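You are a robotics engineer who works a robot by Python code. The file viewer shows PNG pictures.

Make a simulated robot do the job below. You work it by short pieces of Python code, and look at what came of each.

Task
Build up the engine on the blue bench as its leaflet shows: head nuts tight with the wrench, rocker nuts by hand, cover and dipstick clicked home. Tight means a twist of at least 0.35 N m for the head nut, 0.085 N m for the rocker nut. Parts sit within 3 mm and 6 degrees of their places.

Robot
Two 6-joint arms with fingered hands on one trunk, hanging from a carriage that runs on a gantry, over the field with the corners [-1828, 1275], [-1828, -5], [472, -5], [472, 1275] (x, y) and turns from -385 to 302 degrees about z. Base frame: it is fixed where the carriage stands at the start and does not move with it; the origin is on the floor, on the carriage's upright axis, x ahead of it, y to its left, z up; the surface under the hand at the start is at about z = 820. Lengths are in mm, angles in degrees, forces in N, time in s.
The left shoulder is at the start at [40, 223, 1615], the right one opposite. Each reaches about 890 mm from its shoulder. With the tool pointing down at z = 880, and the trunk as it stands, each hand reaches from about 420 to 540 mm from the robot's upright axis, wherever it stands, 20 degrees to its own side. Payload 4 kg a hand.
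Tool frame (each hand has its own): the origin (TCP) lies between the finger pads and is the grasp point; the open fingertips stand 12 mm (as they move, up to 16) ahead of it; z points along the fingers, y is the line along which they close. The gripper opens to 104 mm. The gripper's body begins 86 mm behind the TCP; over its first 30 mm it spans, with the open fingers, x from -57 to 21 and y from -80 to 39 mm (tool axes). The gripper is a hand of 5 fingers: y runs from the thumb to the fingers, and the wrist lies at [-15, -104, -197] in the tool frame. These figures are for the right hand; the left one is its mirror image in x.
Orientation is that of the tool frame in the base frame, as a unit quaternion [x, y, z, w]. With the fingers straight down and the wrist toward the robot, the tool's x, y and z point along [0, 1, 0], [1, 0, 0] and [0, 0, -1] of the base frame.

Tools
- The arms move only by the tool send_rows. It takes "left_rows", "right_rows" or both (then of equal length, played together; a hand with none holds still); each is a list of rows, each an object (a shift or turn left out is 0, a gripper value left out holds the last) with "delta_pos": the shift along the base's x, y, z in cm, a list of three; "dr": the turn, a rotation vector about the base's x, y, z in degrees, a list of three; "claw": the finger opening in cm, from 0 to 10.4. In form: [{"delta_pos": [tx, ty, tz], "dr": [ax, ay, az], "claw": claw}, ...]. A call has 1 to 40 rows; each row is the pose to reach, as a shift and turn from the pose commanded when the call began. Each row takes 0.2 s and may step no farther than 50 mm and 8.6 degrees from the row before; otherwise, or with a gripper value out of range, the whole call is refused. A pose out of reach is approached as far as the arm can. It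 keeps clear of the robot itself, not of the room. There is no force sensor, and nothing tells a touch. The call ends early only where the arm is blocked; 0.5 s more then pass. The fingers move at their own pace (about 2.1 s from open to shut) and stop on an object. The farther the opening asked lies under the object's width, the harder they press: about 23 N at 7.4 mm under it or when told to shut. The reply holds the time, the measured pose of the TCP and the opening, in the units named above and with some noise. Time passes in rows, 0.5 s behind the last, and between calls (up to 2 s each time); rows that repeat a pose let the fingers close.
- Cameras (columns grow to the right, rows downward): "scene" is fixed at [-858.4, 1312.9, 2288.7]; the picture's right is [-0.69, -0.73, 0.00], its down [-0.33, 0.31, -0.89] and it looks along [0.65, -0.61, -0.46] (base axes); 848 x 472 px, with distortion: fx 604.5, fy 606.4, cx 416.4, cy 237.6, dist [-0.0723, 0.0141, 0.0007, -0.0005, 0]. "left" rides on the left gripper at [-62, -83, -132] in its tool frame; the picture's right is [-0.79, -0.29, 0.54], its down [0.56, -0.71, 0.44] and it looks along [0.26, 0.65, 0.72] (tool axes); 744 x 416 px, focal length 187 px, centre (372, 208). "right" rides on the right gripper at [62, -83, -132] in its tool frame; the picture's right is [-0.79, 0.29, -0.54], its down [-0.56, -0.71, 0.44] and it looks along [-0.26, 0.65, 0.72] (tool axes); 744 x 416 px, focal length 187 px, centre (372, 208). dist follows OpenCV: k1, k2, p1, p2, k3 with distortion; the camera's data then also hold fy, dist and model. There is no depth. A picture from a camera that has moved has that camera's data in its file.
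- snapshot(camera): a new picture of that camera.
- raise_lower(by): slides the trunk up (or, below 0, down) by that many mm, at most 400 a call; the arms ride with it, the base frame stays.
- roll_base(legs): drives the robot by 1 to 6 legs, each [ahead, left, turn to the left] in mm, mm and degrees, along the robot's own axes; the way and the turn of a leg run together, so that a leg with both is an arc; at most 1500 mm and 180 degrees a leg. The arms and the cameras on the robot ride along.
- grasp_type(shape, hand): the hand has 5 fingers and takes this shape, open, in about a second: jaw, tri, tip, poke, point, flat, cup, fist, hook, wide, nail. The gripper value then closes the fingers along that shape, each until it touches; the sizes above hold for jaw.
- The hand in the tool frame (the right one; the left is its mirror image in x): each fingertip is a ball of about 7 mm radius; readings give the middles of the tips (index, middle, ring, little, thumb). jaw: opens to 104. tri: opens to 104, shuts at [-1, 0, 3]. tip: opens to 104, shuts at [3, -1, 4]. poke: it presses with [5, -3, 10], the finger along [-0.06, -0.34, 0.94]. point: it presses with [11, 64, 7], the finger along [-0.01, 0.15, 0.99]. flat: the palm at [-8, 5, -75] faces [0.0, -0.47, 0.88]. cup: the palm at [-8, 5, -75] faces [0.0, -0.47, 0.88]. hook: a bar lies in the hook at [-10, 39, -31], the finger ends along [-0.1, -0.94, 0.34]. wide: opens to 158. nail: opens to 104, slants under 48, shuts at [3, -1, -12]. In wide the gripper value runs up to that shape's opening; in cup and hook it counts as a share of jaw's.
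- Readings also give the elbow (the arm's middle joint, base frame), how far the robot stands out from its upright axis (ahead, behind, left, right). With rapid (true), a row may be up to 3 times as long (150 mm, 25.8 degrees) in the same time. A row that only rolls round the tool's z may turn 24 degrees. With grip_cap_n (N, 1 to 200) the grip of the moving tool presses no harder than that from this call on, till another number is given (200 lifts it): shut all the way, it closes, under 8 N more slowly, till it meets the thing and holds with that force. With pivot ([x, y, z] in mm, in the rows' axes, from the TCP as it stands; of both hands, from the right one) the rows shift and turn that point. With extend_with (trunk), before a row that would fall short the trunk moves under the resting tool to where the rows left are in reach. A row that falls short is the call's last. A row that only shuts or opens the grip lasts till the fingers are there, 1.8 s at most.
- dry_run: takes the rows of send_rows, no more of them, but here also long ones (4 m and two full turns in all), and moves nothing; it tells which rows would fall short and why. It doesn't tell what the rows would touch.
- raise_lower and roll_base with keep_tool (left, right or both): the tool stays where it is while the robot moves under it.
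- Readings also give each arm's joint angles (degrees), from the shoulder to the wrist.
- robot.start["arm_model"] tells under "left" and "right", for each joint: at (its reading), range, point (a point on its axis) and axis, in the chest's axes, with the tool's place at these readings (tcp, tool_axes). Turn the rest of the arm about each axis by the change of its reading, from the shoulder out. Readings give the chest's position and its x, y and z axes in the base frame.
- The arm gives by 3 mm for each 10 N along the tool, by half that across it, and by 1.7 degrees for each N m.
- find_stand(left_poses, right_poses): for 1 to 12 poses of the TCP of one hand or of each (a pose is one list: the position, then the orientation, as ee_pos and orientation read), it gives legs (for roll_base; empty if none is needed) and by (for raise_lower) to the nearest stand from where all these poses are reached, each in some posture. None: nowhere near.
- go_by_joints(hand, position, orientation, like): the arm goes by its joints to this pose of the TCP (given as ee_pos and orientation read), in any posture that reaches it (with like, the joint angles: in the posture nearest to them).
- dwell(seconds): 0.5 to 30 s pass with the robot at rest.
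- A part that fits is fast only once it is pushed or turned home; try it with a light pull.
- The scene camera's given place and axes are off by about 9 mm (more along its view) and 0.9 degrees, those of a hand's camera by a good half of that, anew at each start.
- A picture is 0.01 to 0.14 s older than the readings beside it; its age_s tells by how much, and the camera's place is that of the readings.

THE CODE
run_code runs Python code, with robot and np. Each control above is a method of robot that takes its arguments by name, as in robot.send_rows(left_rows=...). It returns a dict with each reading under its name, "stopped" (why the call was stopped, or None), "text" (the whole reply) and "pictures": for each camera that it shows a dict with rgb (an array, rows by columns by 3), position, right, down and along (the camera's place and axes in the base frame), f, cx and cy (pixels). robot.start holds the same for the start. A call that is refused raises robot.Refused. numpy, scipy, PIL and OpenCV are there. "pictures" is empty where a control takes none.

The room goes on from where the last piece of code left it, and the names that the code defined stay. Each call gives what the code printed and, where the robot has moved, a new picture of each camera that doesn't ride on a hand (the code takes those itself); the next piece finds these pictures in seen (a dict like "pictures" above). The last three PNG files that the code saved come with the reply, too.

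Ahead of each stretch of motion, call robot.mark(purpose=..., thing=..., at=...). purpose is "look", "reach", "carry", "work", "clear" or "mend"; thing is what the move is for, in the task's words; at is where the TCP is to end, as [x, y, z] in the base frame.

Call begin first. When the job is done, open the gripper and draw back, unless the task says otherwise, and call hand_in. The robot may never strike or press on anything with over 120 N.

Request:
begin()

```text
The code runs in /workdir/runs/start0.
t: 0.0
left_ee_pos: [592.0, 424.6, 1121.5]
left_orientation: [0.707, 0.707, 0.0, 0.0]
left_finger_gap: 103.6
left_shape: jaw
left_fingertips: [[-11.3, 58.1, 3.6], [10.3, 58.3, 3.8], [30.7, 58.9, -0.1], [55.0, 54.8, -17.7], [-0.2, -59.2, 1.8]]
left_joint angles: [21.3, 19.4, 0.0, 72.8, 22.1, -58.2, -6.7]
left_elbow: [185.9, 337.9, 1323.7]
right_ee_pos: [337.7, -440.1, 1162.8]
right_orientation: [0.708, 0.707, 0.0, -0.001]
right_finger_gap: 103.4
right_shape: jaw
right_fingertips: [[11.4, 58.1, 2.4], [-10.2, 59.0, 4.9], [-31.0, 58.6, 0.2], [-54.9, 54.8, -18.5], [0.3, -59.0, 2.4]]
right_joint angles: [-46.8, 66.3, 0.0, 119.9, 10.5, -32.9, 57.3]
right_elbow: [-37.3, -540.3, 1498.5]
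trunk travel left (down, up): [-788.0, 12.0]
robot x, y, heading: [2.7, -2.8, 0.0]
stands out: [668.0, 112.0, 487.0, 617.0]
chest position: [-0.1, -0.3, 1615.7]
chest axes: [[1.0, 0.0, 0.0], [0.0, 1.0, 0.0], [0.0, 0.0, 1.0]]
at 0 s; pictures: scene
```

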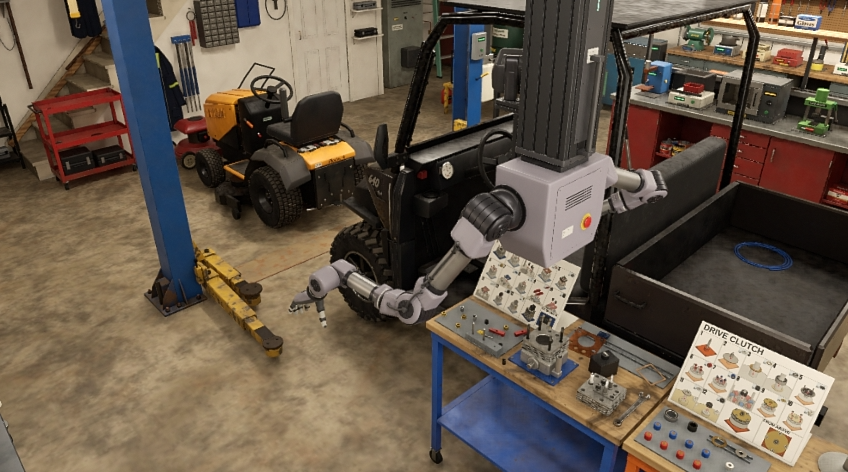

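```python
import numpy as np, cv2
from PIL import Image
print(robot.start.keys())
print(robot.start['arm_model'])
def save(p,name,scale=1,crop=None):
    im=p['rgb'] if isinstance(p,dict) else p
    if crop: im=im[crop[1]:crop[3],crop[0]:crop[2]]
    if scale!=1: im=cv2.resize(im,None,fx=scale,fy=scale,interpolation=cv2.INTER_CUBIC)
    Image.fromarray(im).save(name)
r=robot.snapshot(camera='scene'); print(r.keys()); print(r['text'])
S=r['pictures']['scene']; print({k:v for k,v in S.items() if k!='rgb'})
save(S,'s.png',4,(410,220,730,472))
for c in ['left','right']:
    r=robot.snapshot(camera=c); p=r['pictures'][c]; print({k:v for k,v in p.items() if k!='rgb'}); save(p,c+'.png',2)
```

```text
dict_keys(['stopped', 'text', 't', 'left_ee_pos', 'left_orientation', 'left_finger_gap', 'left_shape', 'left_fingertips', 'left_joint angles', 'left_elbow', 'right_ee_pos', 'right_orientation', 'right_finger_gap', 'right_shape', 'right_fingertips', 'right_joint angles', 'right_elbow', 'trunk travel left (down, up)', 'robot x, y, heading', 'stands out', 'chest position', 'chest axes', 'pictures', 'arm_model'])
{'left': {'at': [21.31, 19.43, 0.0, 72.78, 22.14, -58.19, -6.65], 'range': [[-66.0, 170.0], [-23.0, 147.0], [0.0, 0.0], [2.0, 144.0], [-164.0, 164.0], [-115.0, 115.0], [-172.0, 172.0]], 'point': [[40.0, 152.4, 0.0], [40.0, 223.0, 0.0], [75.4, 257.3, -90.7], [186.1, 337.5, -291.3], [285.7, 356.8, -311.4], [488.1, 439.7, -297.5], [521.2, 439.7, -341.4]], 'axis': [[0.0, -1.0, 0.0], [0.9317, 0.0, 0.3633], [0.0, 0.0, 0.0], [0.1209, -0.943, -0.31], [-0.9913, -0.0985, -0.087], [0.0926, -0.9933, 0.0697], [-0.6018, 0.0, 0.7986]], 'slides': [False, False, False, False, False, False, False], 'tcp': [592.5, 424.7, -494.7], 'tool_axes': [[-0.0001, 1.0, 0.0], [1.0, 0.0001, 0.0], [0.0, 0.0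, -1.0]]}, 'right': {'at': [-46.78, 66.31, 0.0, 119.91, 10.54, -32.86, 57.3], 'range': [[-66.0, 170.0], [-23.0, 147.0], [0.0, 0.0], [2.0, 144.0], [-164.0, 164.0], [-115.0, 115.0], [-172.0, 172.0]], 'point': [[40.0, -152.3, 0.0], [40.0, -223.0, 0.0], [9.8, -317.5, -28.4], [-40.0, -538.1, -116.7], [35.7, -517.0, -183.8], [233.1, -454.9, -256.0], [266.2, -454.9, -299.9]], 'axis': [[0.0, -1.0, 0.0], [-0.6848, 0.0, 0.7288], [0.0, 0.0, 0.0], [0.6673, -0.4018, 0.6271], [0.7396, 0.4567, -0.4944], [0.6721, -0.5402, 0.5064], [0.6018, 0.0001, -0.7986]], 'slides': [False, False, False, False, False, False, False], 'tcp': [337.5, -439.9, -453.2], 'tool_axes': [[-0.0002, 1.0, 0.0], [1.0, 0.0002, 0.0], [0.0, 0.0, -1.0]]}}
dict_keys(['stopped', 'text', 'taken', 'pictures'])
taken
{'position': array([-858.4, 1312.9, 2288.7]), 'right': array([-0.6862, -0.7274,  0.    ]), 'down': array([-0.3312,  0.3124, -0.8904]), 'along': array([ 0.6476, -0.611 , -0.4553]), 'f': 604.5, 'cx': 416.4, 'cy': 237.6, 'fy': 606.4, 'dist': array([-0.0723,  0.0141,  0.0007, -0.0005,  0.    ]), 'model': 'radial', 'age_s': 0.024}
{'position': array([ 508.2,  363. , 1252.7]), 'right': array([-0.2886, -0.7893, -0.542 ]), 'down': array([-0.7057,  0.5579, -0.4368]), 'along': array([ 0.6471,  0.2564, -0.718 ]), 'f': 186.9, 'cx': 372.0, 'cy': 208.0, 'age_s': 0.029}
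{'position': array([ 254.2, -379.1, 1294.7]), 'right': array([ 0.2885, -0.7901,  0.5408]), 'down': array([-0.7059, -0.5571, -0.4373]), 'along': array([ 0.6469, -0.2556, -0.7185]), 'f': 186.9, 'cx': 372.0, 'cy': 208.0, 'age_s': 0.02}
at 0 s; pictures: s.png, left.png, right.png
```

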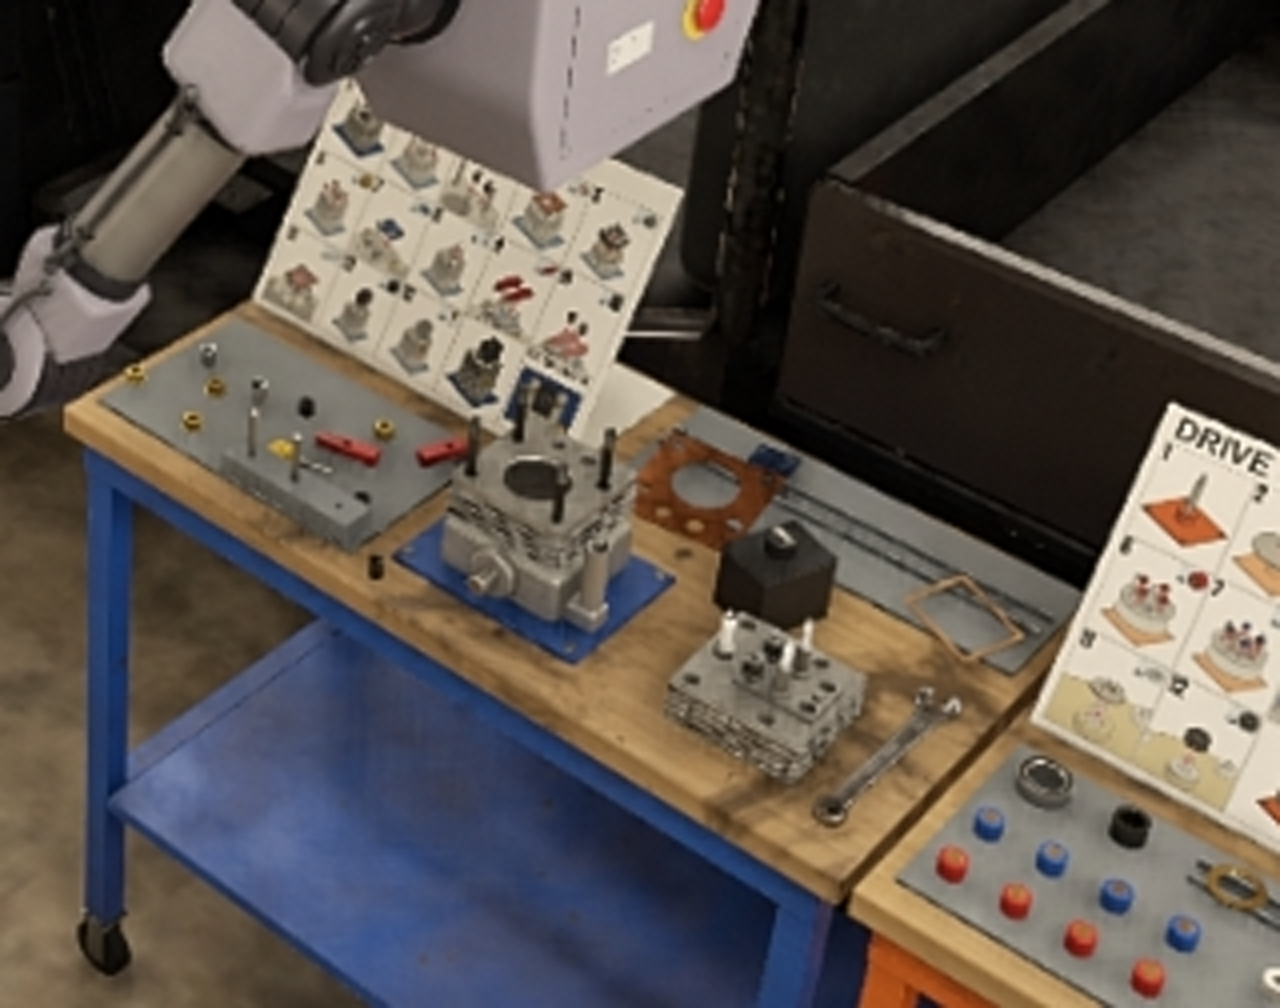

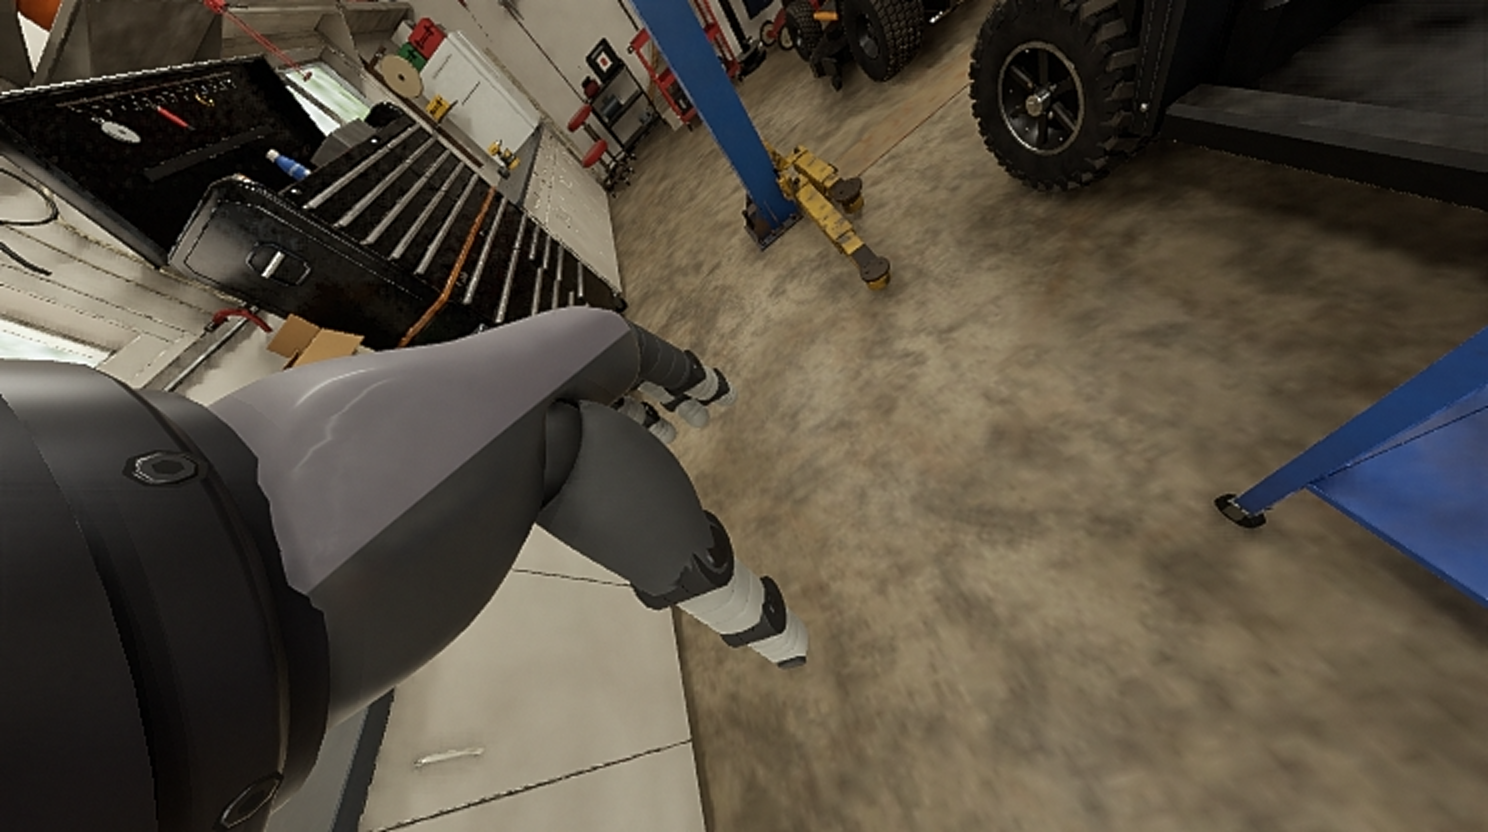

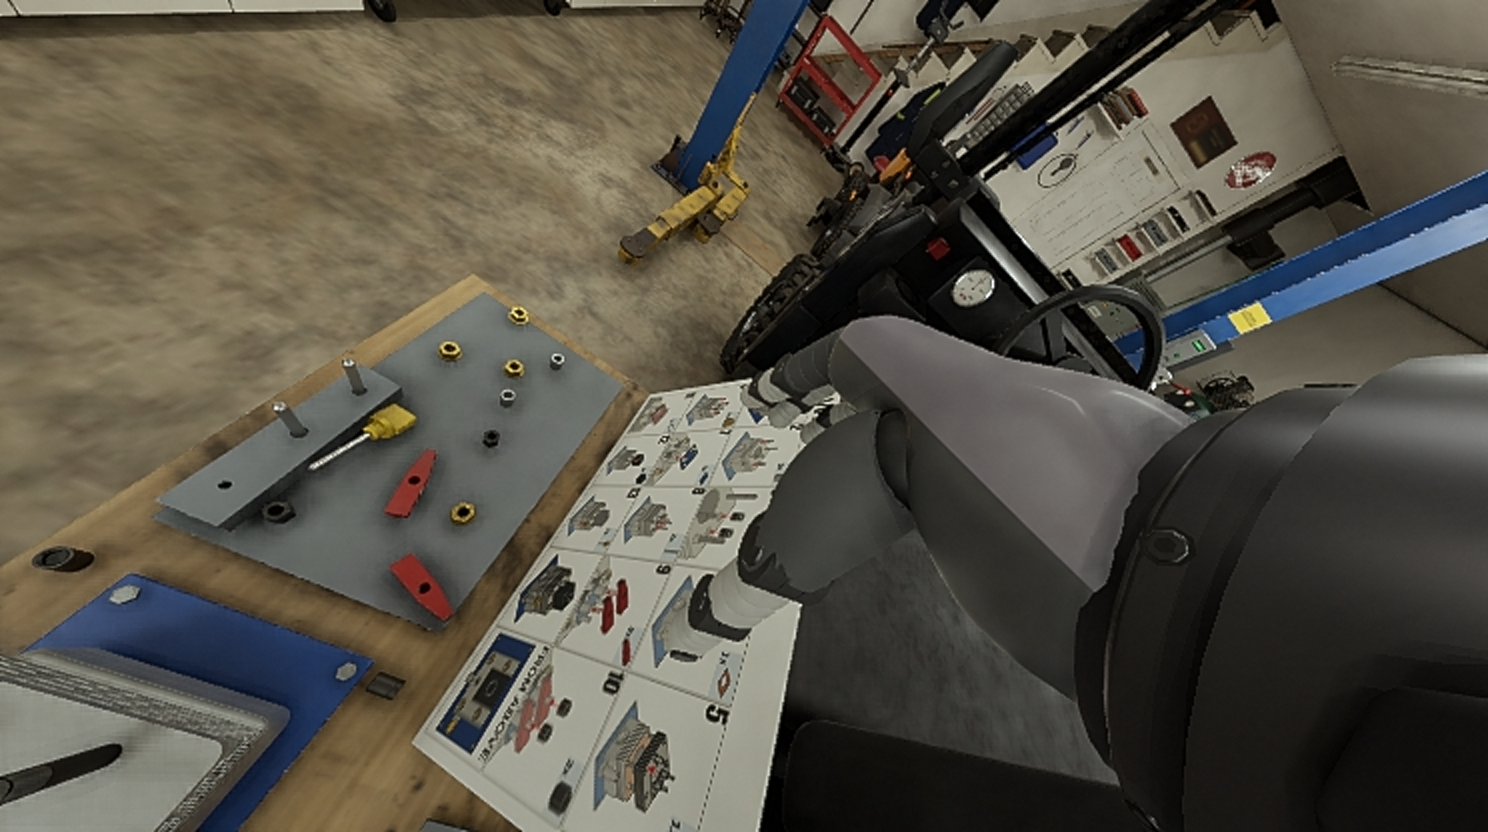

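```python
from scipy.spatial.transform import Rotation as Rot
np.set_printoptions(precision=1,suppress=True,linewidth=160)
def ray(p,u,v):
    if 'dist' in p and p.get('dist') is not None and np.any(p['dist']):
        K=np.array([[p['f'],0,p['cx']],[0,p.get('fy',p['f']),p['cy']],[0,0,1]])
        x,y=cv2.undistortPoints(np.array([[[u,v]]],float),K,np.array(p['dist']))[0,0]
    else:
        x=(u-p['cx'])/p['f']; y=(v-p['cy'])/p['f']
    d=np.array(p['along'])+x*np.array(p['right'])+y*np.array(p['down'])
    return np.array(p['position'],float),d/np.linalg.norm(d)
def hit(p,u,v,z):
    o,d=ray(p,u,v); return o+d*(z-o[2])/d[2]
def proj(p,P):
    P=np.atleast_2d(np.array(P,float))-p['position']
    c=np.stack([P@p['right'],P@p['down'],P@p['along']],1)
    if 'dist' in p and p.get('dist') is not None and np.any(p['dist']):
        K=np.array([[p['f'],0,p['cx']],[0,p.get('fy',p['f']),p['cy']],[0,0,1]])
        return cv2.projectPoints(c,np.zeros(3),np.zeros(3),K,np.array(p['dist']))[0][:,0]
    return np.stack([p['cx']+p['f']*c[:,0]/c[:,2],p['cy']+p['f']*c[:,1]/c[:,2]],1)
def tri(obs):
    A=np.zeros((3,3));b=np.zeros(3)
    for p,u,v in obs:
        o,d=ray(p,u,v);M=np.eye(3)-np.outer(d,d);A+=M;b+=M@o
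    X=np.linalg.solve(A,b)
    return X,[float(np.linalg.norm(np.cross(X-ray(p,u,v)[0],ray(p,u,v)[1]))) for p,u,v in obs]
R0=robot.snapshot(camera='right')['pictures']['right']
def s4(u,v): return 410+u/4,220+v/4
for n,(u,v) in dict(c1=(65,407),c2=(838,885),c3=(1085,620),leafL=(255,300),leafR=(590,450),engine=(535,570),head=(765,720),cover=(775,600),gasket=(705,500),cgasket=(965,615),wr1=(832,808),wr2=(940,705),nut1=(135,375)).items():
    print(n,hit(S,*s4(u,v),820))
print(tri([(S,*s4(135,375)),(R0,259,157)]))
print(tri([(S,*s4(383,428)),(R0,231,256)]))
print(tri([(S,*s4(65,407)),(R0,236,137)]))
def ortho(p,x0,x1,y0,y1,z,res=1.0):
    # picture: right = -y, up = +x  (as seen from above)
    xs=np.arange(x0,x1,res); ys=np.arange(y1,y0,-res)
    X,Y=np.meshgrid(xs,ys)
    uv=proj(p,np.stack([X.ravel(),Y.ravel(),np.full(X.size,z)],1)).reshape(*X.shape,2).astype(np.float32)
    return cv2.remap(p['rgb'],uv[...,0],uv[...,1],cv2.INTER_CUBIC)
Image.fromarray(ortho(S,-500,700,-800,0,820,1)).save('o.png')
```

```text
c1 [ 639.2 -157.   820. ]
c2 [-277.4 -143.9  820. ]
c3 [-268.7 -607.2  820. ]
leafL [ 641.2 -457.4  820. ]
leafR [ 213.1 -494.3  820. ]
engine [ 136.7 -295.2  820. ]
head [-129.8 -271.8  820. ]
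cover [ -47.8 -422.5  820. ]
gasket [  84.  -507.6  820. ]
cgasket [-185.2 -532.3  820. ]
wr1 [-228.2 -218.1  820. ]
wr2 [-229.6 -401.6  820. ]
nut1 [ 630.1 -252.8  820. ]
(array([ 573.8, -201.7,  863.9]), [8.4305277998238, 8.430527799823796])
(array([ 339.9, -311.2,  871.7]), [1.1293004574770475, 1.129300457476914])
(array([ 597.9, -124.2,  848.3]), [8.832356264713363, 8.832356264713132])
at 0 s; pictures: o.png
```

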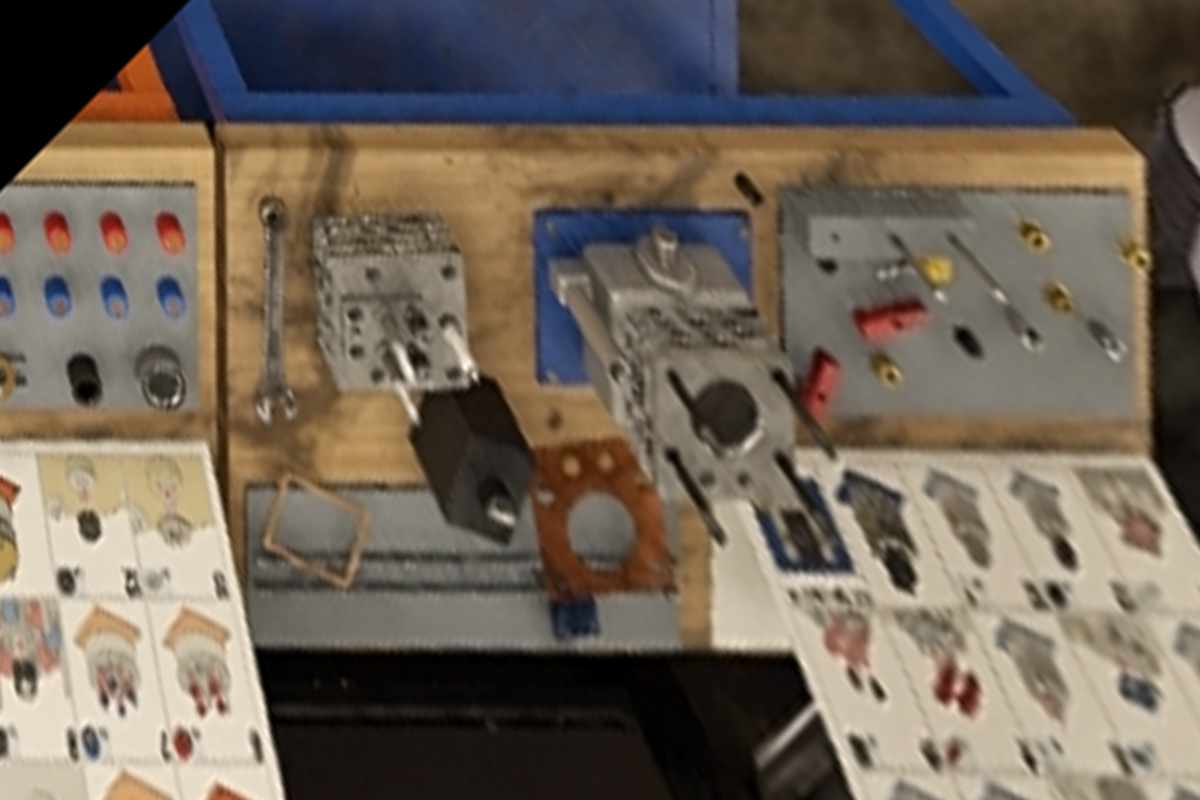

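```python
def avg(cam,n=6):
    ps=[robot.snapshot(camera=cam)['pictures'][cam] for _ in range(n)]
    p=dict(ps[-1]); p['rgb']=np.clip(np.mean([q['rgb'].astype(float) for q in ps],0)+0.5,0,255).astype(np.uint8)
    for k in ['position','right','down','along']: p[k]=np.mean([q[k] for q in ps],0)
    p['spread']=np.std([q['position'] for q in ps],0)
    return p
R0=avg('right',8); print(R0['spread'])
S=avg('scene',8)
def plane_view(p,o,ex,ey,w,h,res):
    a=np.arange(0,w,res);b=np.arange(0,h,res)
    A,B=np.meshgrid(a,b)
    P=np.array(o)+A.reshape(-1,1)*np.array(ex)+B.reshape(-1,1)*np.array(ey)
    uv=proj(p,P).reshape(*A.shape,2).astype(np.float32)
    return cv2.remap(p['rgb'],uv[...,0],uv[...,1],cv2.INTER_CUBIC)
for n,(u,v) in dict(bl=(642/2,395/2),br=(413/2,741/2),c1=(473/2,275/2)).items(): print(n,hit(R0,u,v,820),hit(R0,u,v,850))
Image.fromarray(ortho(R0,100,700,-520,-100,820,0.5)).save('o.png')
bl=hit(R0,321,197.5,822);br=hit(R0,206.5,370.5,822)
ex=(br-bl)/np.linalg.norm(br-bl)
t=np.radians(25);up=np.array([0,-np.sin(t),np.cos(t)])
Image.fromarray(plane_view(R0,bl+up*330-ex*20,ex,-up,500,350,0.4)).save('leaf.png')
save(S,'s.png',8,(465,230,595,350))
```

```text
[0. 0. 0.]
bl [ 597.1 -384.   820. ] [ 575.4 -383.7  850. ]
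br [ 187.3 -391.2  820. ] [ 191.5 -390.5  850. ]
c1 [ 607.6 -114.4  820. ] [ 585.3 -131.1  850. ]
at 0 s; pictures: o.png, leaf.png, s.png
```

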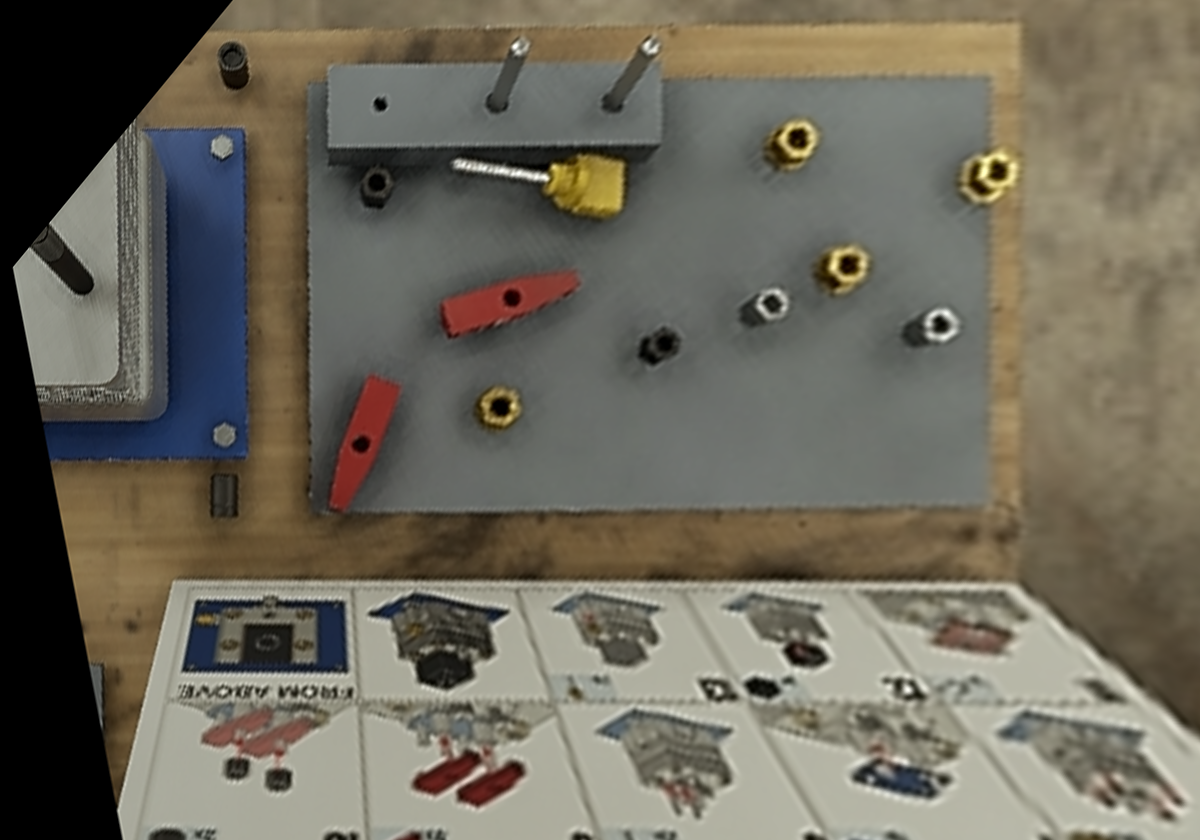

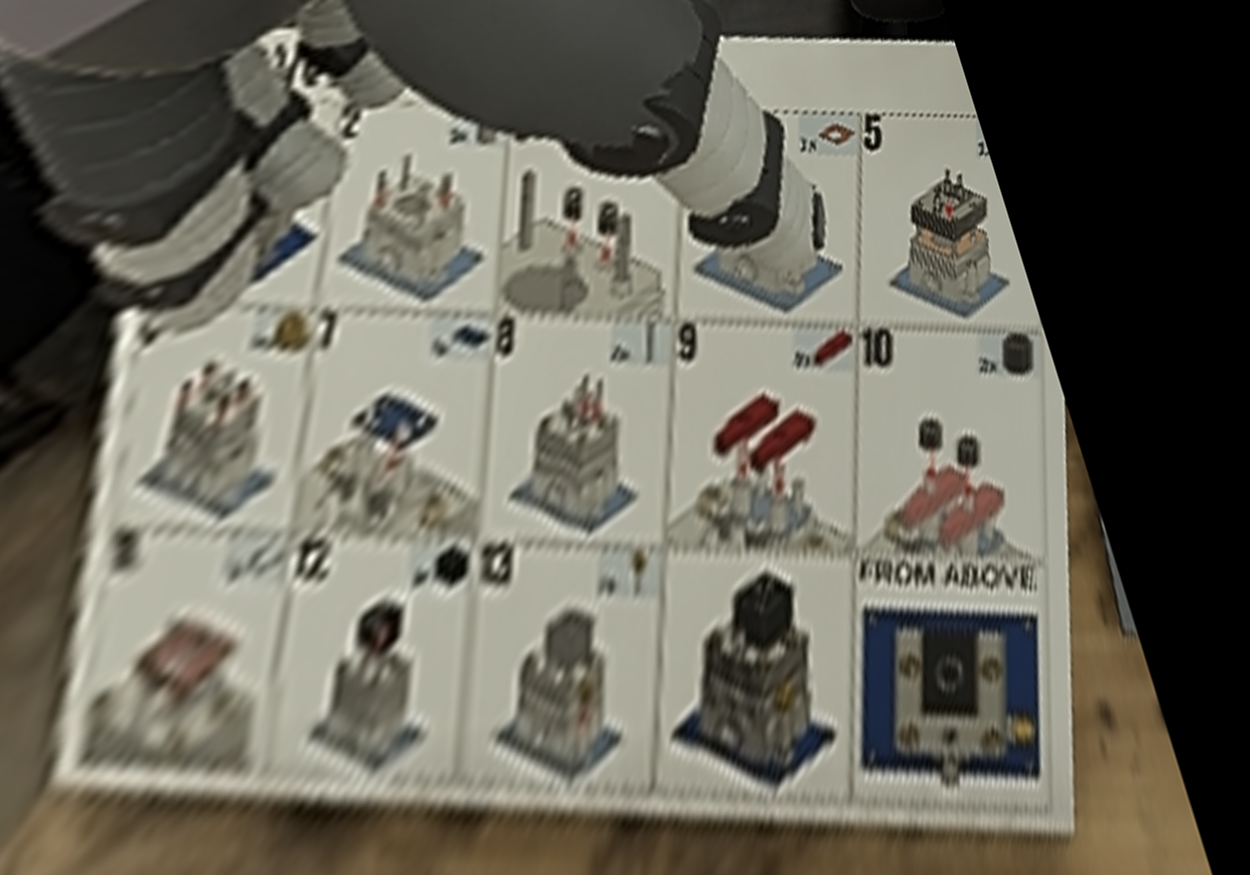

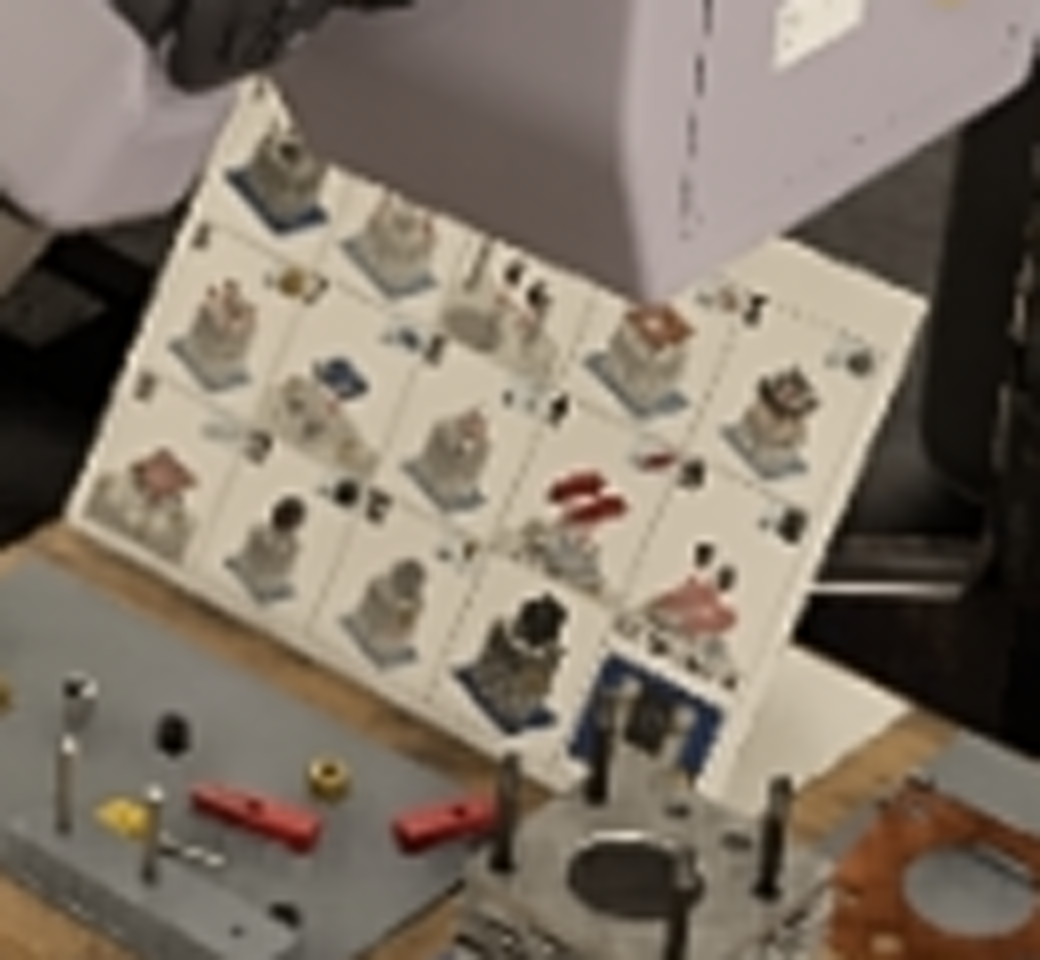

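```python
import time
from scipy.optimize import least_squares
AM=robot.start['arm_model']
def fk(h,q,full=False):
    m=AM[h]; R=np.eye(3); t=np.zeros(3); pts=[]
    for i in range(7):
        p=np.array(m['point'][i]); pts.append(R@p+t)
        a=np.array(m['axis'][i])
        if np.linalg.norm(a)<0.5: continue
        a=a/np.linalg.norm(a)
        th=np.radians(q[i]-m['at'][i]); K=np.array([[0,-a[2],a[1]],[a[2],0,-a[0]],[-a[1],a[0],0]])
        Ri=np.eye(3)+np.sin(th)*K+(1-np.cos(th))*K@K
        t=R@(p-Ri@p)+t; R=R@Ri
    P=R@np.array(m['tcp'])+t; Rt=R@np.array(m['tool_axes']).T
    return (P,Rt,np.array(pts)) if full else (P,Rt)
IDX=[0,1,3,4,5,6]
def ik(h,P,Rt,q0):
    rg=np.array(AM[h]['range'])[IDX]
    def f(x):
        q=np.zeros(7);q[IDX]=x;p,R=fk(h,q)
        return np.r_[p-P,200*Rot.from_matrix(R@Rt.T).as_rotvec()]
    x0=np.clip(np.array(q0,float)[IDX],rg[:,0]+1e-3,rg[:,1]-1e-3)
    s=least_squares(f,x0,bounds=(rg[:,0],rg[:,1]),max_nfev=40,xtol=1e-5,ftol=1e-6)
    q=np.zeros(7);q[IDX]=s.x
    return q,np.linalg.norm(s.fun)
def Rz(a): return Rot.from_euler('z',a,degrees=True).as_matrix()
def Rx(a): return Rot.from_euler('x',a,degrees=True).as_matrix()
def Ry(a): return Rot.from_euler('y',a,degrees=True).as_matrix()
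RD=np.array([[0,1,0],[1,0,0],[0,0,-1.]]).T
def margin(h,q):
    rg=np.array(AM[h]['range'])[IDX]; x=np.array(q)[IDX]
    return np.min(np.minimum(x-rg[:,0],rg[:,1]-x))
t0=time.time()
qn={'right':[10,20,0,80,-20,-50,5],'left':[10,20,0,80,20,-50,-5]}
for dz in [-780,-650,-550,-450,-350]:
  print('dz',dz)
  for y in [100,0,-100,-200,-300,-400]:
    s=''
    for x in range(200,800,50):
        q,e=ik('right',np.array([x,y,dz]),RD,qn['right'])
        s+=('%4d'%margin('right',q) if e<1 else '   .')
    print('%5d'%y,s)
print(time.time()-t0)
print(fk('right',[0,0,0,0,0,0,0],True))
```

```text
dz -780
  100    .   .   .   .   .   .   .   .   .   .   .   .
    0    3   4   5   6   .   .   .   .   .   .   .   .
 -100    .  16  15  15  17   .   .   .   .   .   .   .
 -200    .   .   .   .   .   .   .   .   .   .   .   .
 -300   26  26  26  26  25  16   .   .   .   .   .   .
 -400   40  39  38  37  28   .   .   .   .   .   .   .
dz -650
  100    .   .   .   .   .   .   .   .   .   .   .   .
    0    .   .   .   .   .   .   .   0   .   .   .   .
 -100    .   .   .   .   0   2   4   6   9   .   .   .
 -200    9  10  11  11  12  13  14  15  16   .   .   .
 -300   24  28  27  27  27  26  26  26  25   .   .   .
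 -400   24  31  39  42  40  39  37  36   .   .   .   .
dz -550
  100    .   .   .   .   .   .   .   .   .   .   .   .
    0    .   .   .   .   .   .   .   .   .   0   .   .
 -100    .   .   .   .   .   .   .   1   4   6   .   .
 -200    2   3   5   6   8  10  12  13  14  15   6   .
 -300   16  22  25  29  29  28  27  26  26  25   .   .
 -400   10  20  30  35  41  45  42  39  37  35   .   .
dz -450
  100    .   .   .   .   .   .   .   .   .   .   .   .
    0    .   .   .   .   .   .   .   .   .   .   .   .
 -100    .   .   .   .   .   .   .   .   0   3   6   .
 -200    .   .   .   .   3   6   8  11  12  14  15  14
 -300    1   3   7  12  19  27  29  28  27  26  26   .
 -400    .   .  12  18  24  31  40  44  40  37  35   .
dz -350
  100    .   .   .   .   .   .   .   .   .   .   .   .
    0    .   .   .   .   .   .   .   .   .   .   .   .
 -100    .   .   .   .   .   .   .   .   .   0   4   6
 -200    .   .   .   .   .   1   5   8  11  13  14  16
 -300    .   .   .   .   6  15  22  25  27  27  26  25
 -400    .   .   .   .   .  19  28  32  33  37  37  27
20.95280933380127
(array([   4.6, -270.6, -873.3]), array([[-0. ,  0.8, -0.6],
       [ 1. ,  0. ,  0. ],
       [ 0. , -0.6, -0.8]]), array([[  40. , -152.3,    0. ],
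       [  40. , -223. ,    0. ],
       [  40. , -223. , -103.2],
       [  70.2, -223. , -344.1],
       [  40. , -223. , -442.9],
       [  39.9, -285.5, -652.9],
       [  39.9, -285.6, -707.9]]))
at 0 s; pictures: none, as the robot has not moved
```

```python
_M={}
for h in AM:
    m=AM[h]; _M[h]=dict(p=np.array(m['point'])[IDX],a=np.array([np.array(m['axis'][i])/np.linalg.norm(m['axis'][i]) for i in IDX]),at=np.array(m['at'])[IDX],rg=np.array(m['range'])[IDX],tcp=np.array(m['tcp']),R=np.array(m['tool_axes']).T)
    _M[h]['K']=[np.array([[0,-a[2],a[1]],[a[2],0,-a[0]],[-a[1],a[0],0]]) for a in _M[h]['a']]
    _M[h]['K2']=[K@K for K in _M[h]['K']]
I3=np.eye(3)
def fk6(h,x):
    m=_M[h];R=I3;t=np.zeros(3);ps=np.empty((6,3));ax=np.empty((6,3))
    th=np.radians(x-m['at']);s=np.sin(th);c=1-np.cos(th)
    for i in range(6):
        p=m['p'][i];ps[i]=R@p+t;ax[i]=R@m['a'][i]
        Ri=I3+s[i]*m['K'][i]+c[i]*m['K2'][i]
        t=R@(p-Ri@p)+t;R=R@Ri
    return R@m['tcp']+t,R@m['R'],ps,ax
def logR(R):
    v=np.array([R[2,1]-R[1,2],R[0,2]-R[2,0],R[1,0]-R[0,1]])/2; s=np.linalg.norm(v); c=(np.trace(R)-1)/2
    return v*(np.arctan2(s,c)/s) if s>1e-9 else v
def ik6(h,P,Rt,x0,n=25):
    m=_M[h];x=np.array(x0,float)
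    for it in range(n):
        p,R,ps,ax=fk6(h,x)
        e=np.r_[P-p,200*logR(Rt@R.T)]
        en=np.linalg.norm(e)
        if en<0.05: break
        d=p-ps
        J=np.empty((6,6));J[0]=ax[:,1]*d[:,2]-ax[:,2]*d[:,1];J[1]=ax[:,2]*d[:,0]-ax[:,0]*d[:,2];J[2]=ax[:,0]*d[:,1]-ax[:,1]*d[:,0];J[3:]=200*ax.T
        dx=np.degrees(np.linalg.solve(J.T@J+(10+en)*np.eye(6),J.T@e))
        mx=np.abs(dx).max()
        if mx>25: dx*=25/mx
        x=np.clip(x+dx,m['rg'][:,0],m['rg'][:,1])
    return x,en
def mar6(h,x):
    rg=_M[h]['rg'];return np.min(np.minimum(x-rg[:,0],rg[:,1]-x))
XN={'right':np.array([10,25,80,0,-50,5.]),'left':np.array([10,25,80,0,-50,-5.])}
def yawrange(h,P,y0=30,mm=3):
    sg=1 if h=='right' else -1
    x,e=ik6(h,P,Rz(sg*y0)@RD,XN[h],50)
    if e>0.5 or mar6(h,x)<mm: return None
    out=[]
    for d in (-1,1):
        xx=x.copy();y=y0
        while abs(y)<220:
            x2,e=ik6(h,P,Rz(sg*(y+d*5))@RD,xx)
            if e>0.5 or mar6(h,x2)<mm or np.abs(x2-xx).max()>30: break
            xx=x2;y+=d*5
        out.append(y)
    return out
t0=time.time()
for dz in [-700,-600,-500,-400]:
  print('dz',dz)
  for y in [200,100,0,-100,-200,-300,-400]:
    s=''
    for x in range(250,700,75):
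        r=yawrange('right',np.array([x,y,dz]),30) or yawrange('right',np.array([x,y,dz]),80)
        s+=('  [%4d,%4d]'%tuple(r) if r else '       .     ')
    print('%5d'%y,s)
print(time.time()-t0)
```

```text
dz -700
  200        .            .            .            .            .            .     
  100        .            .            .            .            .            .     
    0        .            .       [  60, 110]       .            .            .     
 -100   [  20, 170]  [  15, 185]  [ -25, 120]  [ -55,  80]       .            .     
 -200   [-155, 170]  [-150, 175]  [-120, 120]  [ -75,  75]  [ -30,  30]       .     
 -300   [-165, 165]  [-160, 160]  [-130, 100]  [ -85,  60]       .            .     
 -400   [-170, 155]  [-175, 115]  [-125,  65]  [ -85,  35]       .            .     
dz -600
  200        .            .            .            .            .            .     
  100        .            .            .            .            .            .     
    0        .            .            .       [  75, 120]  [  50,  80]       .     
 -100   [  50, 130]  [  40, 135]  [  30, 180]  [  15, 135]  [ -10,  90]  [ -30,  45]
 -200   [ -10, 125]  [ -25, 125]  [ -45, 140]  [-140, 135]  [ -90,  85]  [ -50,  45]
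 -300   [-145, 130]  [-145, 130]  [-165, 140]  [-150, 120]  [-100,  75]  [ -55,  30]
 -400   [-145, 140]  [-150, 135]  [-175, 155]  [-140,  85]  [ -95,  50]       .     
dz -500
  200        .            .            .            .            .            .     
  100        .            .            .            .            .            .     
    0        .            .            .            .       [  75, 115]       .     
 -100        .       [  70,  95]  [  50, 100]  [  35, 115]  [  20, 125]  [   0,  80]
 -200   [  10, 105]  [   5, 100]  [  -5, 100]  [ -25, 110]  [-135, 125]  [ -85,  80]
 -300   [-125, 120]  [-120, 115]  [-120, 105]  [-125, 110]  [-140, 110]  [ -95,  70]
 -400   [-115,  45]  [-115, 120]  [-120, 110]  [-135, 110]  [-135,  85]  [ -90,  50]
dz -400
  200        .            .            .            .            .            .     
  100        .            .            .            .            .            .     
    0        .            .            .            .            .       [  65, 100]
 -100        .            .            .       [  50,  80]  [  35, 100]  [  15, 105]
 -200        .       [  55,  85]  [  10,  80]  [  -5,  80]  [ -25,  90]  [-110, 105]
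 -300        .       [  25, 110]  [-100, 100]  [-100,  90]  [-110,  95]  [-115,  90]
 -400        .       [  80, 120]  [ -90, 105]  [-100,  95]  [-120,  95]  [-115,  70]
5.939356803894043
at 0 s; pictures: none, as the robot has not moved
```

```python
def tochest(st,P,R):
    # st=(x,y,heading,zchest)
    Rc=Rz(st[2]); return Rc.T@(np.array(P,float)-np.array([st[0],st[1],st[3]])), Rc.T@R
def TR(psi): return Rz(psi)@RD
def reach(h,st,P,R,x0=None):
    p,r=tochest(st,P,R); x,e=ik6(h,p,r,XN[h] if x0 is None else x0,40)
    if e>0.5: return -min(e,200)/5,x
    return min(mar6(h,x),(x[2]-20)/2),x
res=[]
for X0 in [0,60,120,180]:
  for Y0 in [60,130,200]:
    for hd in [-100,-90,-75]:
      for zc in [1480,1560]:
        st=(X0,Y0,hd,zc)
        a=max(min(reach('left',st,P,TR(ps))[0] for P in [(560,-265,835),(560,-265,950)]) for ps in [-90,-60])
        b=max(min(reach('left',st,P,TR(ps))[0] for P in [(85,-205,1060),(85,-295,960),(175,-295,1060)]) for ps in [-120,-150])
        res.append((min(a,b),a,b,st))
res.sort(reverse=True)
for r in res[:12]: print(np.array(r[:3]),r[3])
```

```text
[11.7 17.9 11.7] (0, 200, -100, 1480)
[7.  7.  8.8] (0, 130, -100, 1560)
[ 3.2 23.3  3.2] (0, 130, -100, 1480)
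[ 1.9 11.   1.9] (0, 60, -100, 1560)
[1.6 1.6 1.6] (60, 200, -100, 1560)
[-3.   3.4 -3. ] (0, 130, -90, 1560)
[-3.4 -3.4 14.5] (0, 200, -100, 1560)
[-3.5 14.1 -3.5] (0, 200, -90, 1480)
[-5.7 -5.7  3.1] (0, 200, -90, 1560)
[-7.1 23.  -7.1] (60, 200, -100, 1480)
[-9.1  2.9 -9.1] (0, 60, -100, 1480)
[-10.3  15.7 -10.3] (60, 130, -100, 1560)
at 0 s; pictures: none, as the robot has not moved
```

```python
import pickle
ST=dict(robot.start); CMD={}
def meas(h,r=None):
    r=r or ST; return np.array(r[h+'_ee_pos'],float),Rot.from_quat(r[h+'_orientation']).as_matrix()
def upd(r,reset=()):
    for k,v in r.items():
        if k not in('pictures',): ST[k]=v
    for h in reset: CMD[h]=meas(h)
    if r.get('stopped'): print('STOPPED:',r['stopped'])
    return r
def psi_of(R): 
    M=R@RD.T; return np.degrees(np.arctan2(M[1,0]-M[0,1],M[0,0]+M[1,1]))
def show(h):
    P,R=meas(h); tl=np.degrees(np.arccos(np.clip(-R[2,2],-1,1)))
    print(h,'t',ST['t'],'P',P,'err',P-CMD[h][0],'rerr',np.degrees(logR(R@CMD[h][1].T)),'psi %.1f tilt %.1f'%(psi_of(R),tl),'gap',ST[h+'_finger_gap'],'q',np.array(ST[h+'_joint angles'])[IDX])
def stand():
    c=ST['chest position'];a=ST['chest axes'][0]
    return (c[0],c[1],np.degrees(np.arctan2(a[1],a[0])),c[2])
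for h in('left','right'): CMD[h]=meas(h)
CMD['left']=(CMD['left'][0],RD.copy());CMD['right']=(CMD['right'][0],RD.copy())
def rows_from(h,poses,claws=None):
    P0,R0_=CMD[h];rows=[]
    for i,(P,R) in enumerate(poses):
        row={'delta_pos':[float(v) for v in (np.array(P)-P0)/10],'dr':[float(v) for v in np.degrees(Rot.from_matrix(R@R0_.T).as_rotvec())]}
        if claws is not None and claws[i] is not None: row['claw']=float(claws[i])/10
        rows.append(row)
    return rows
def path(h,wps,v=40,w=7.5,blend=0.0,nmin=1,start=None):
    """poses along waypoints [(P,R)], smooth start and stop; v mm/row, w deg/row peak"""
    pts=[start or CMD[h]]
    for P,R in wps: pts.append((np.array(P,float),pts[-1][1] if R is None else R))
    dense=[];cost=[]
    Ps=[];Rs=[]
    for (Pa,Ra),(Pb,Rb) in zip(pts[:-1],pts[1:]):
        rv=Rot.from_matrix(Rb@Ra.T).as_rotvec()
        n=max(2,int(max(np.linalg.norm(Pb-Pa),np.degrees(np.linalg.norm(rv))*v/w)/0.5))
        s=np.arange(n)/n
        Ps.append(Pa+s[:,None]*(Pb-Pa)); Rs.append((Rot.from_rotvec(s[:,None]*rv)*Rot.from_matrix(Ra)).as_quat())
    Ps=np.vstack(Ps+[pts[-1][0][None]]);Q=np.vstack(Rs+[Rot.from_matrix(pts[-1][1]).as_quat()[None]])
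    for i in range(1,len(Q)):
        if Q[i]@Q[i-1]<0: Q[i]*=-1
    if blend>0:
        k=int(blend/0.5); ker=np.ones(2*k+1)/(2*k+1)
        def sm(A):
            B=np.vstack([np.repeat(A[:1],2*k,0),A,np.repeat(A[-1:],2*k,0)])
            return np.stack([np.convolve(B[:,j],ker,'valid') for j in range(A.shape[1])],1)
        Ps=sm(Ps);Q=sm(Q);Q/=np.linalg.norm(Q,axis=1)[:,None]
    dp=np.linalg.norm(np.diff(Ps,axis=0),axis=1)/v
    da=np.degrees(4*np.arcsin(np.clip(np.linalg.norm(np.diff(Q,axis=0),axis=1)/2,0,1)))/w
    c=np.r_[0,np.cumsum(np.maximum(dp,da)+1e-9)];L=c[-1]
    n=max(nmin,int(np.ceil(L+1.2)))
    vel=np.ones(n)
    if n>=3: vel[0]=0.5;vel[-1]=0.35
    if n>=6: vel[-2]=0.75
    while L/vel.sum()>1.1: vel=np.insert(vel,1,1.0)
    s=np.cumsum(vel)/vel.sum()*L
    out=[]
    for x in s:
        P=np.array([np.interp(x,c,Ps[:,j]) for j in range(3)]);q=np.array([np.interp(x,c,Q[:,j]) for j in range(4)])
        out.append((P,Rot.from_quat(q).as_matrix()))
    out[-1]=pts[-1]
    return out
def check(h,poses,st=None,x0=None):
    st=st or stand(); x=np.array(ST[h+'_joint angles'])[IDX] if x0 is None else x0; worst=999
    for i,(P,R) in enumerate(poses):
        p,r=tochest(st,P,R); x,e=ik6(h,p,r,x,40)
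        m=min(mar6(h,x),x[2]-8) if e<0.5 else -e
        worst=min(worst,m)
    return worst,x
def send(h,poses,claws=None,dry=True,**kw):
    r=None
    for i in range(0,len(poses),40):
        ps=poses[i:i+40]; cl=None if claws is None else claws[i:i+40]
        rows=rows_from(h,ps,cl)
        r=robot.send_rows(**{h+'_rows':rows},**kw)
        CMD[h]=(np.array(ps[-1][0],float),ps[-1][1]); upd(r)
        if r.get('stopped'):
            print(r['text']); CMD[h]=meas(h); break
    return r
def go(h,wps,v=40,w=7.5,blend=0,claw=None,nmin=1,force=False,quiet=False,**kw):
    poses=path(h,wps,v,w,blend,nmin)
    m,x=check(h,poses)
    if m<1 and not force: raise Exception('reach margin %.1f'%m)
    r=send(h,poses,None if claw is None else [claw]*len(poses),**kw)
    if not quiet: show(h)
    return r
def roll_to(x,y,hd,**kw):
    x0,y0,h0,_=stand(); d=Rz(-h0)[:2,:2]@np.array([x-x0,y-y0]); th=np.radians(hd-h0)
    if abs(th)>1e-3:
        V=np.array([[np.sin(th),-(1-np.cos(th))],[1-np.cos(th),np.sin(th)]])/th; d=np.linalg.solve(V,d)
    r=robot.roll_base(legs=[[float(d[0]),float(d[1]),float(np.degrees(th))]],**kw); upd(r,('left','right')); print('stand',np.array(stand())); return r
def lift(by,**kw):
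    r=robot.raise_lower(by=float(by),**kw); upd(r,('left','right')); print('stand',np.array(stand())); return r
PICS=[]
def snap(cam,tag=''):
    p=robot.snapshot(camera=cam)['pictures'][cam]; p=dict(p); p['cam']=cam;p['tag']=tag;p['t']=ST['t']
    if cam!='scene':
        p['meas']=meas(cam);p['cmd']=CMD[cam];p['tips']=np.array(ST[cam+'_fingertips']);p['q']=np.array(ST[cam+'_joint angles']);p['stand']=stand()
    p['id']=len(PICS);PICS.append(p); return p
L0=snap('left','start');R0=snap('right','start');S0=snap('scene','start')
print('leaflet top right',tri([(S0,465+925/8,230+298/8),(R0,(1/2)*790,(1/2)*700)]))
st=(0,200,-100,1615.7)
p,r=tochest(st,(400,-170,1130),TR(-100)); print(p)
robot.mark(purpose='reach',thing='parts tray of the engine',at=[400,-170,1130])
r=go('left',[(p+[0,0,1615.7],RD)])
print(r['text'])
r=roll_to(0,200,-100); print(r['text'])
L1=snap('left');R1=snap('right')
save(L1,'left.png',2);save(R1,'right.png',2)
```

```text
leaflet top right (array([ 265.2, -619.2, 1041.3]), [43.11532368242142, 43.115323682421185])
[ 294.9  458.2 -485.7]
left t 2.5 P [ 295.   459.2 1129.1] err [ 0.1  1.  -0.9] rerr [ 0.2  0.2 -0.1] psi -0.1 tilt 0.2 gap 103.7 q [-56.4  68.  112.7  -8.5 -21.8  75.6]
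t: 2.5
left_ee_pos: [295.0, 459.2, 1129.1]
left_orientation: [0.708, 0.707, 0.0, -0.002]
left_finger_gap: 103.7
left_shape: jaw
left_fingertips: [[-11.3, 58.1, 3.6], [10.3, 58.3, 3.8], [30.7, 58.9, -0.1], [55.0, 54.8, -17.7], [-0.2, -59.2, 1.8]]
left_joint angles: [-56.4, 68.0, 0.0, 112.7, -8.5, -21.8, 75.6]
left_elbow: [-50.7, 544.7, 1521.5]
right_ee_pos: [337.9, -439.7, 1162.7]
right_orientation: [0.708, 0.707, 0.0, -0.001]
right_finger_gap: 103.4
right_shape: jaw
right_fingertips: [[11.4, 58.1, 2.4], [-10.2, 59.0, 4.9], [-31.0, 58.6, 0.2], [-54.9, 54.8, -18.5], [0.3, -59.0, 2.4]]
right_joint angles: [-46.8, 66.3, 0.0, 119.9, 10.6, -32.8, 57.3]
right_elbow: [-37.3, -540.3, 1498.5]
left joints allow a turn about the tool's z of: [10.0, -120.0]
trunk travel left (down, up): [-788.0, 12.0]
robot x, y, heading: [2.7, -2.8, 0.0]
stands out: [414.0, 123.0, 618.0, 617.0]
chest position: [0.0, -0.1, 1615.8]
chest axes: [[1.0, -0.0001, 0.0002], [0.0001, 1.0, 0.0004], [-0.0002, -0.0004, 1.0]]
stand [  -3.1  203.   -98.8 1614.5]
t: 7.2
left_ee_pos: [404.9, -159.1, 1130.2]
left_orientation: [0.997, -0.077, 0.001, -0.001]
left_finger_gap: 103.7
left_shape: jaw
left_fingertips: [[-11.3, 58.1, 3.6], [10.3, 58.3, 3.8], [30.7, 58.9, -0.1], [55.0, 54.8, -17.7], [-0.2, -59.2, 1.8]]
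left_joint angles: [-56.1, 67.8, 0.0, 112.9, -7.6, -21.9, 74.7]
left_elbow: [539.9, 169.8, 1516.0]
right_ee_pos: [-488.1, -62.5, 1161.9]
right_orientation: [0.997, -0.077, 0.0, 0.0]
right_finger_gap: 103.5
right_shape: jaw
right_fingertips: [[11.4, 58.1, 2.4], [-10.2, 59.0, 4.9], [-31.0, 58.6, 0.2], [-54.9, 54.8, -18.5], [0.3, -59.0, 2.4]]
right_joint angles: [-46.8, 66.3, 0.0, 119.9, 10.5, -32.8, 57.3]
right_elbow: [-526.4, 326.9, 1499.1]
trunk travel left (down, up): [-788.0, 12.0]
robot x, y, heading: [-6.2, 199.9, -98.7]
stands out: [413.0, 124.0, 617.0, 617.0]
chest position: [-3.1, 203.0, 1614.5]
chest axes: [[-0.1537, -0.9881, 0.0], [0.9881, -0.1537, 0.0001], [-0.0001, 0.0, 1.0]]
cut short: leg 1
at 7 s; pictures: scene, left.png, right.png
```

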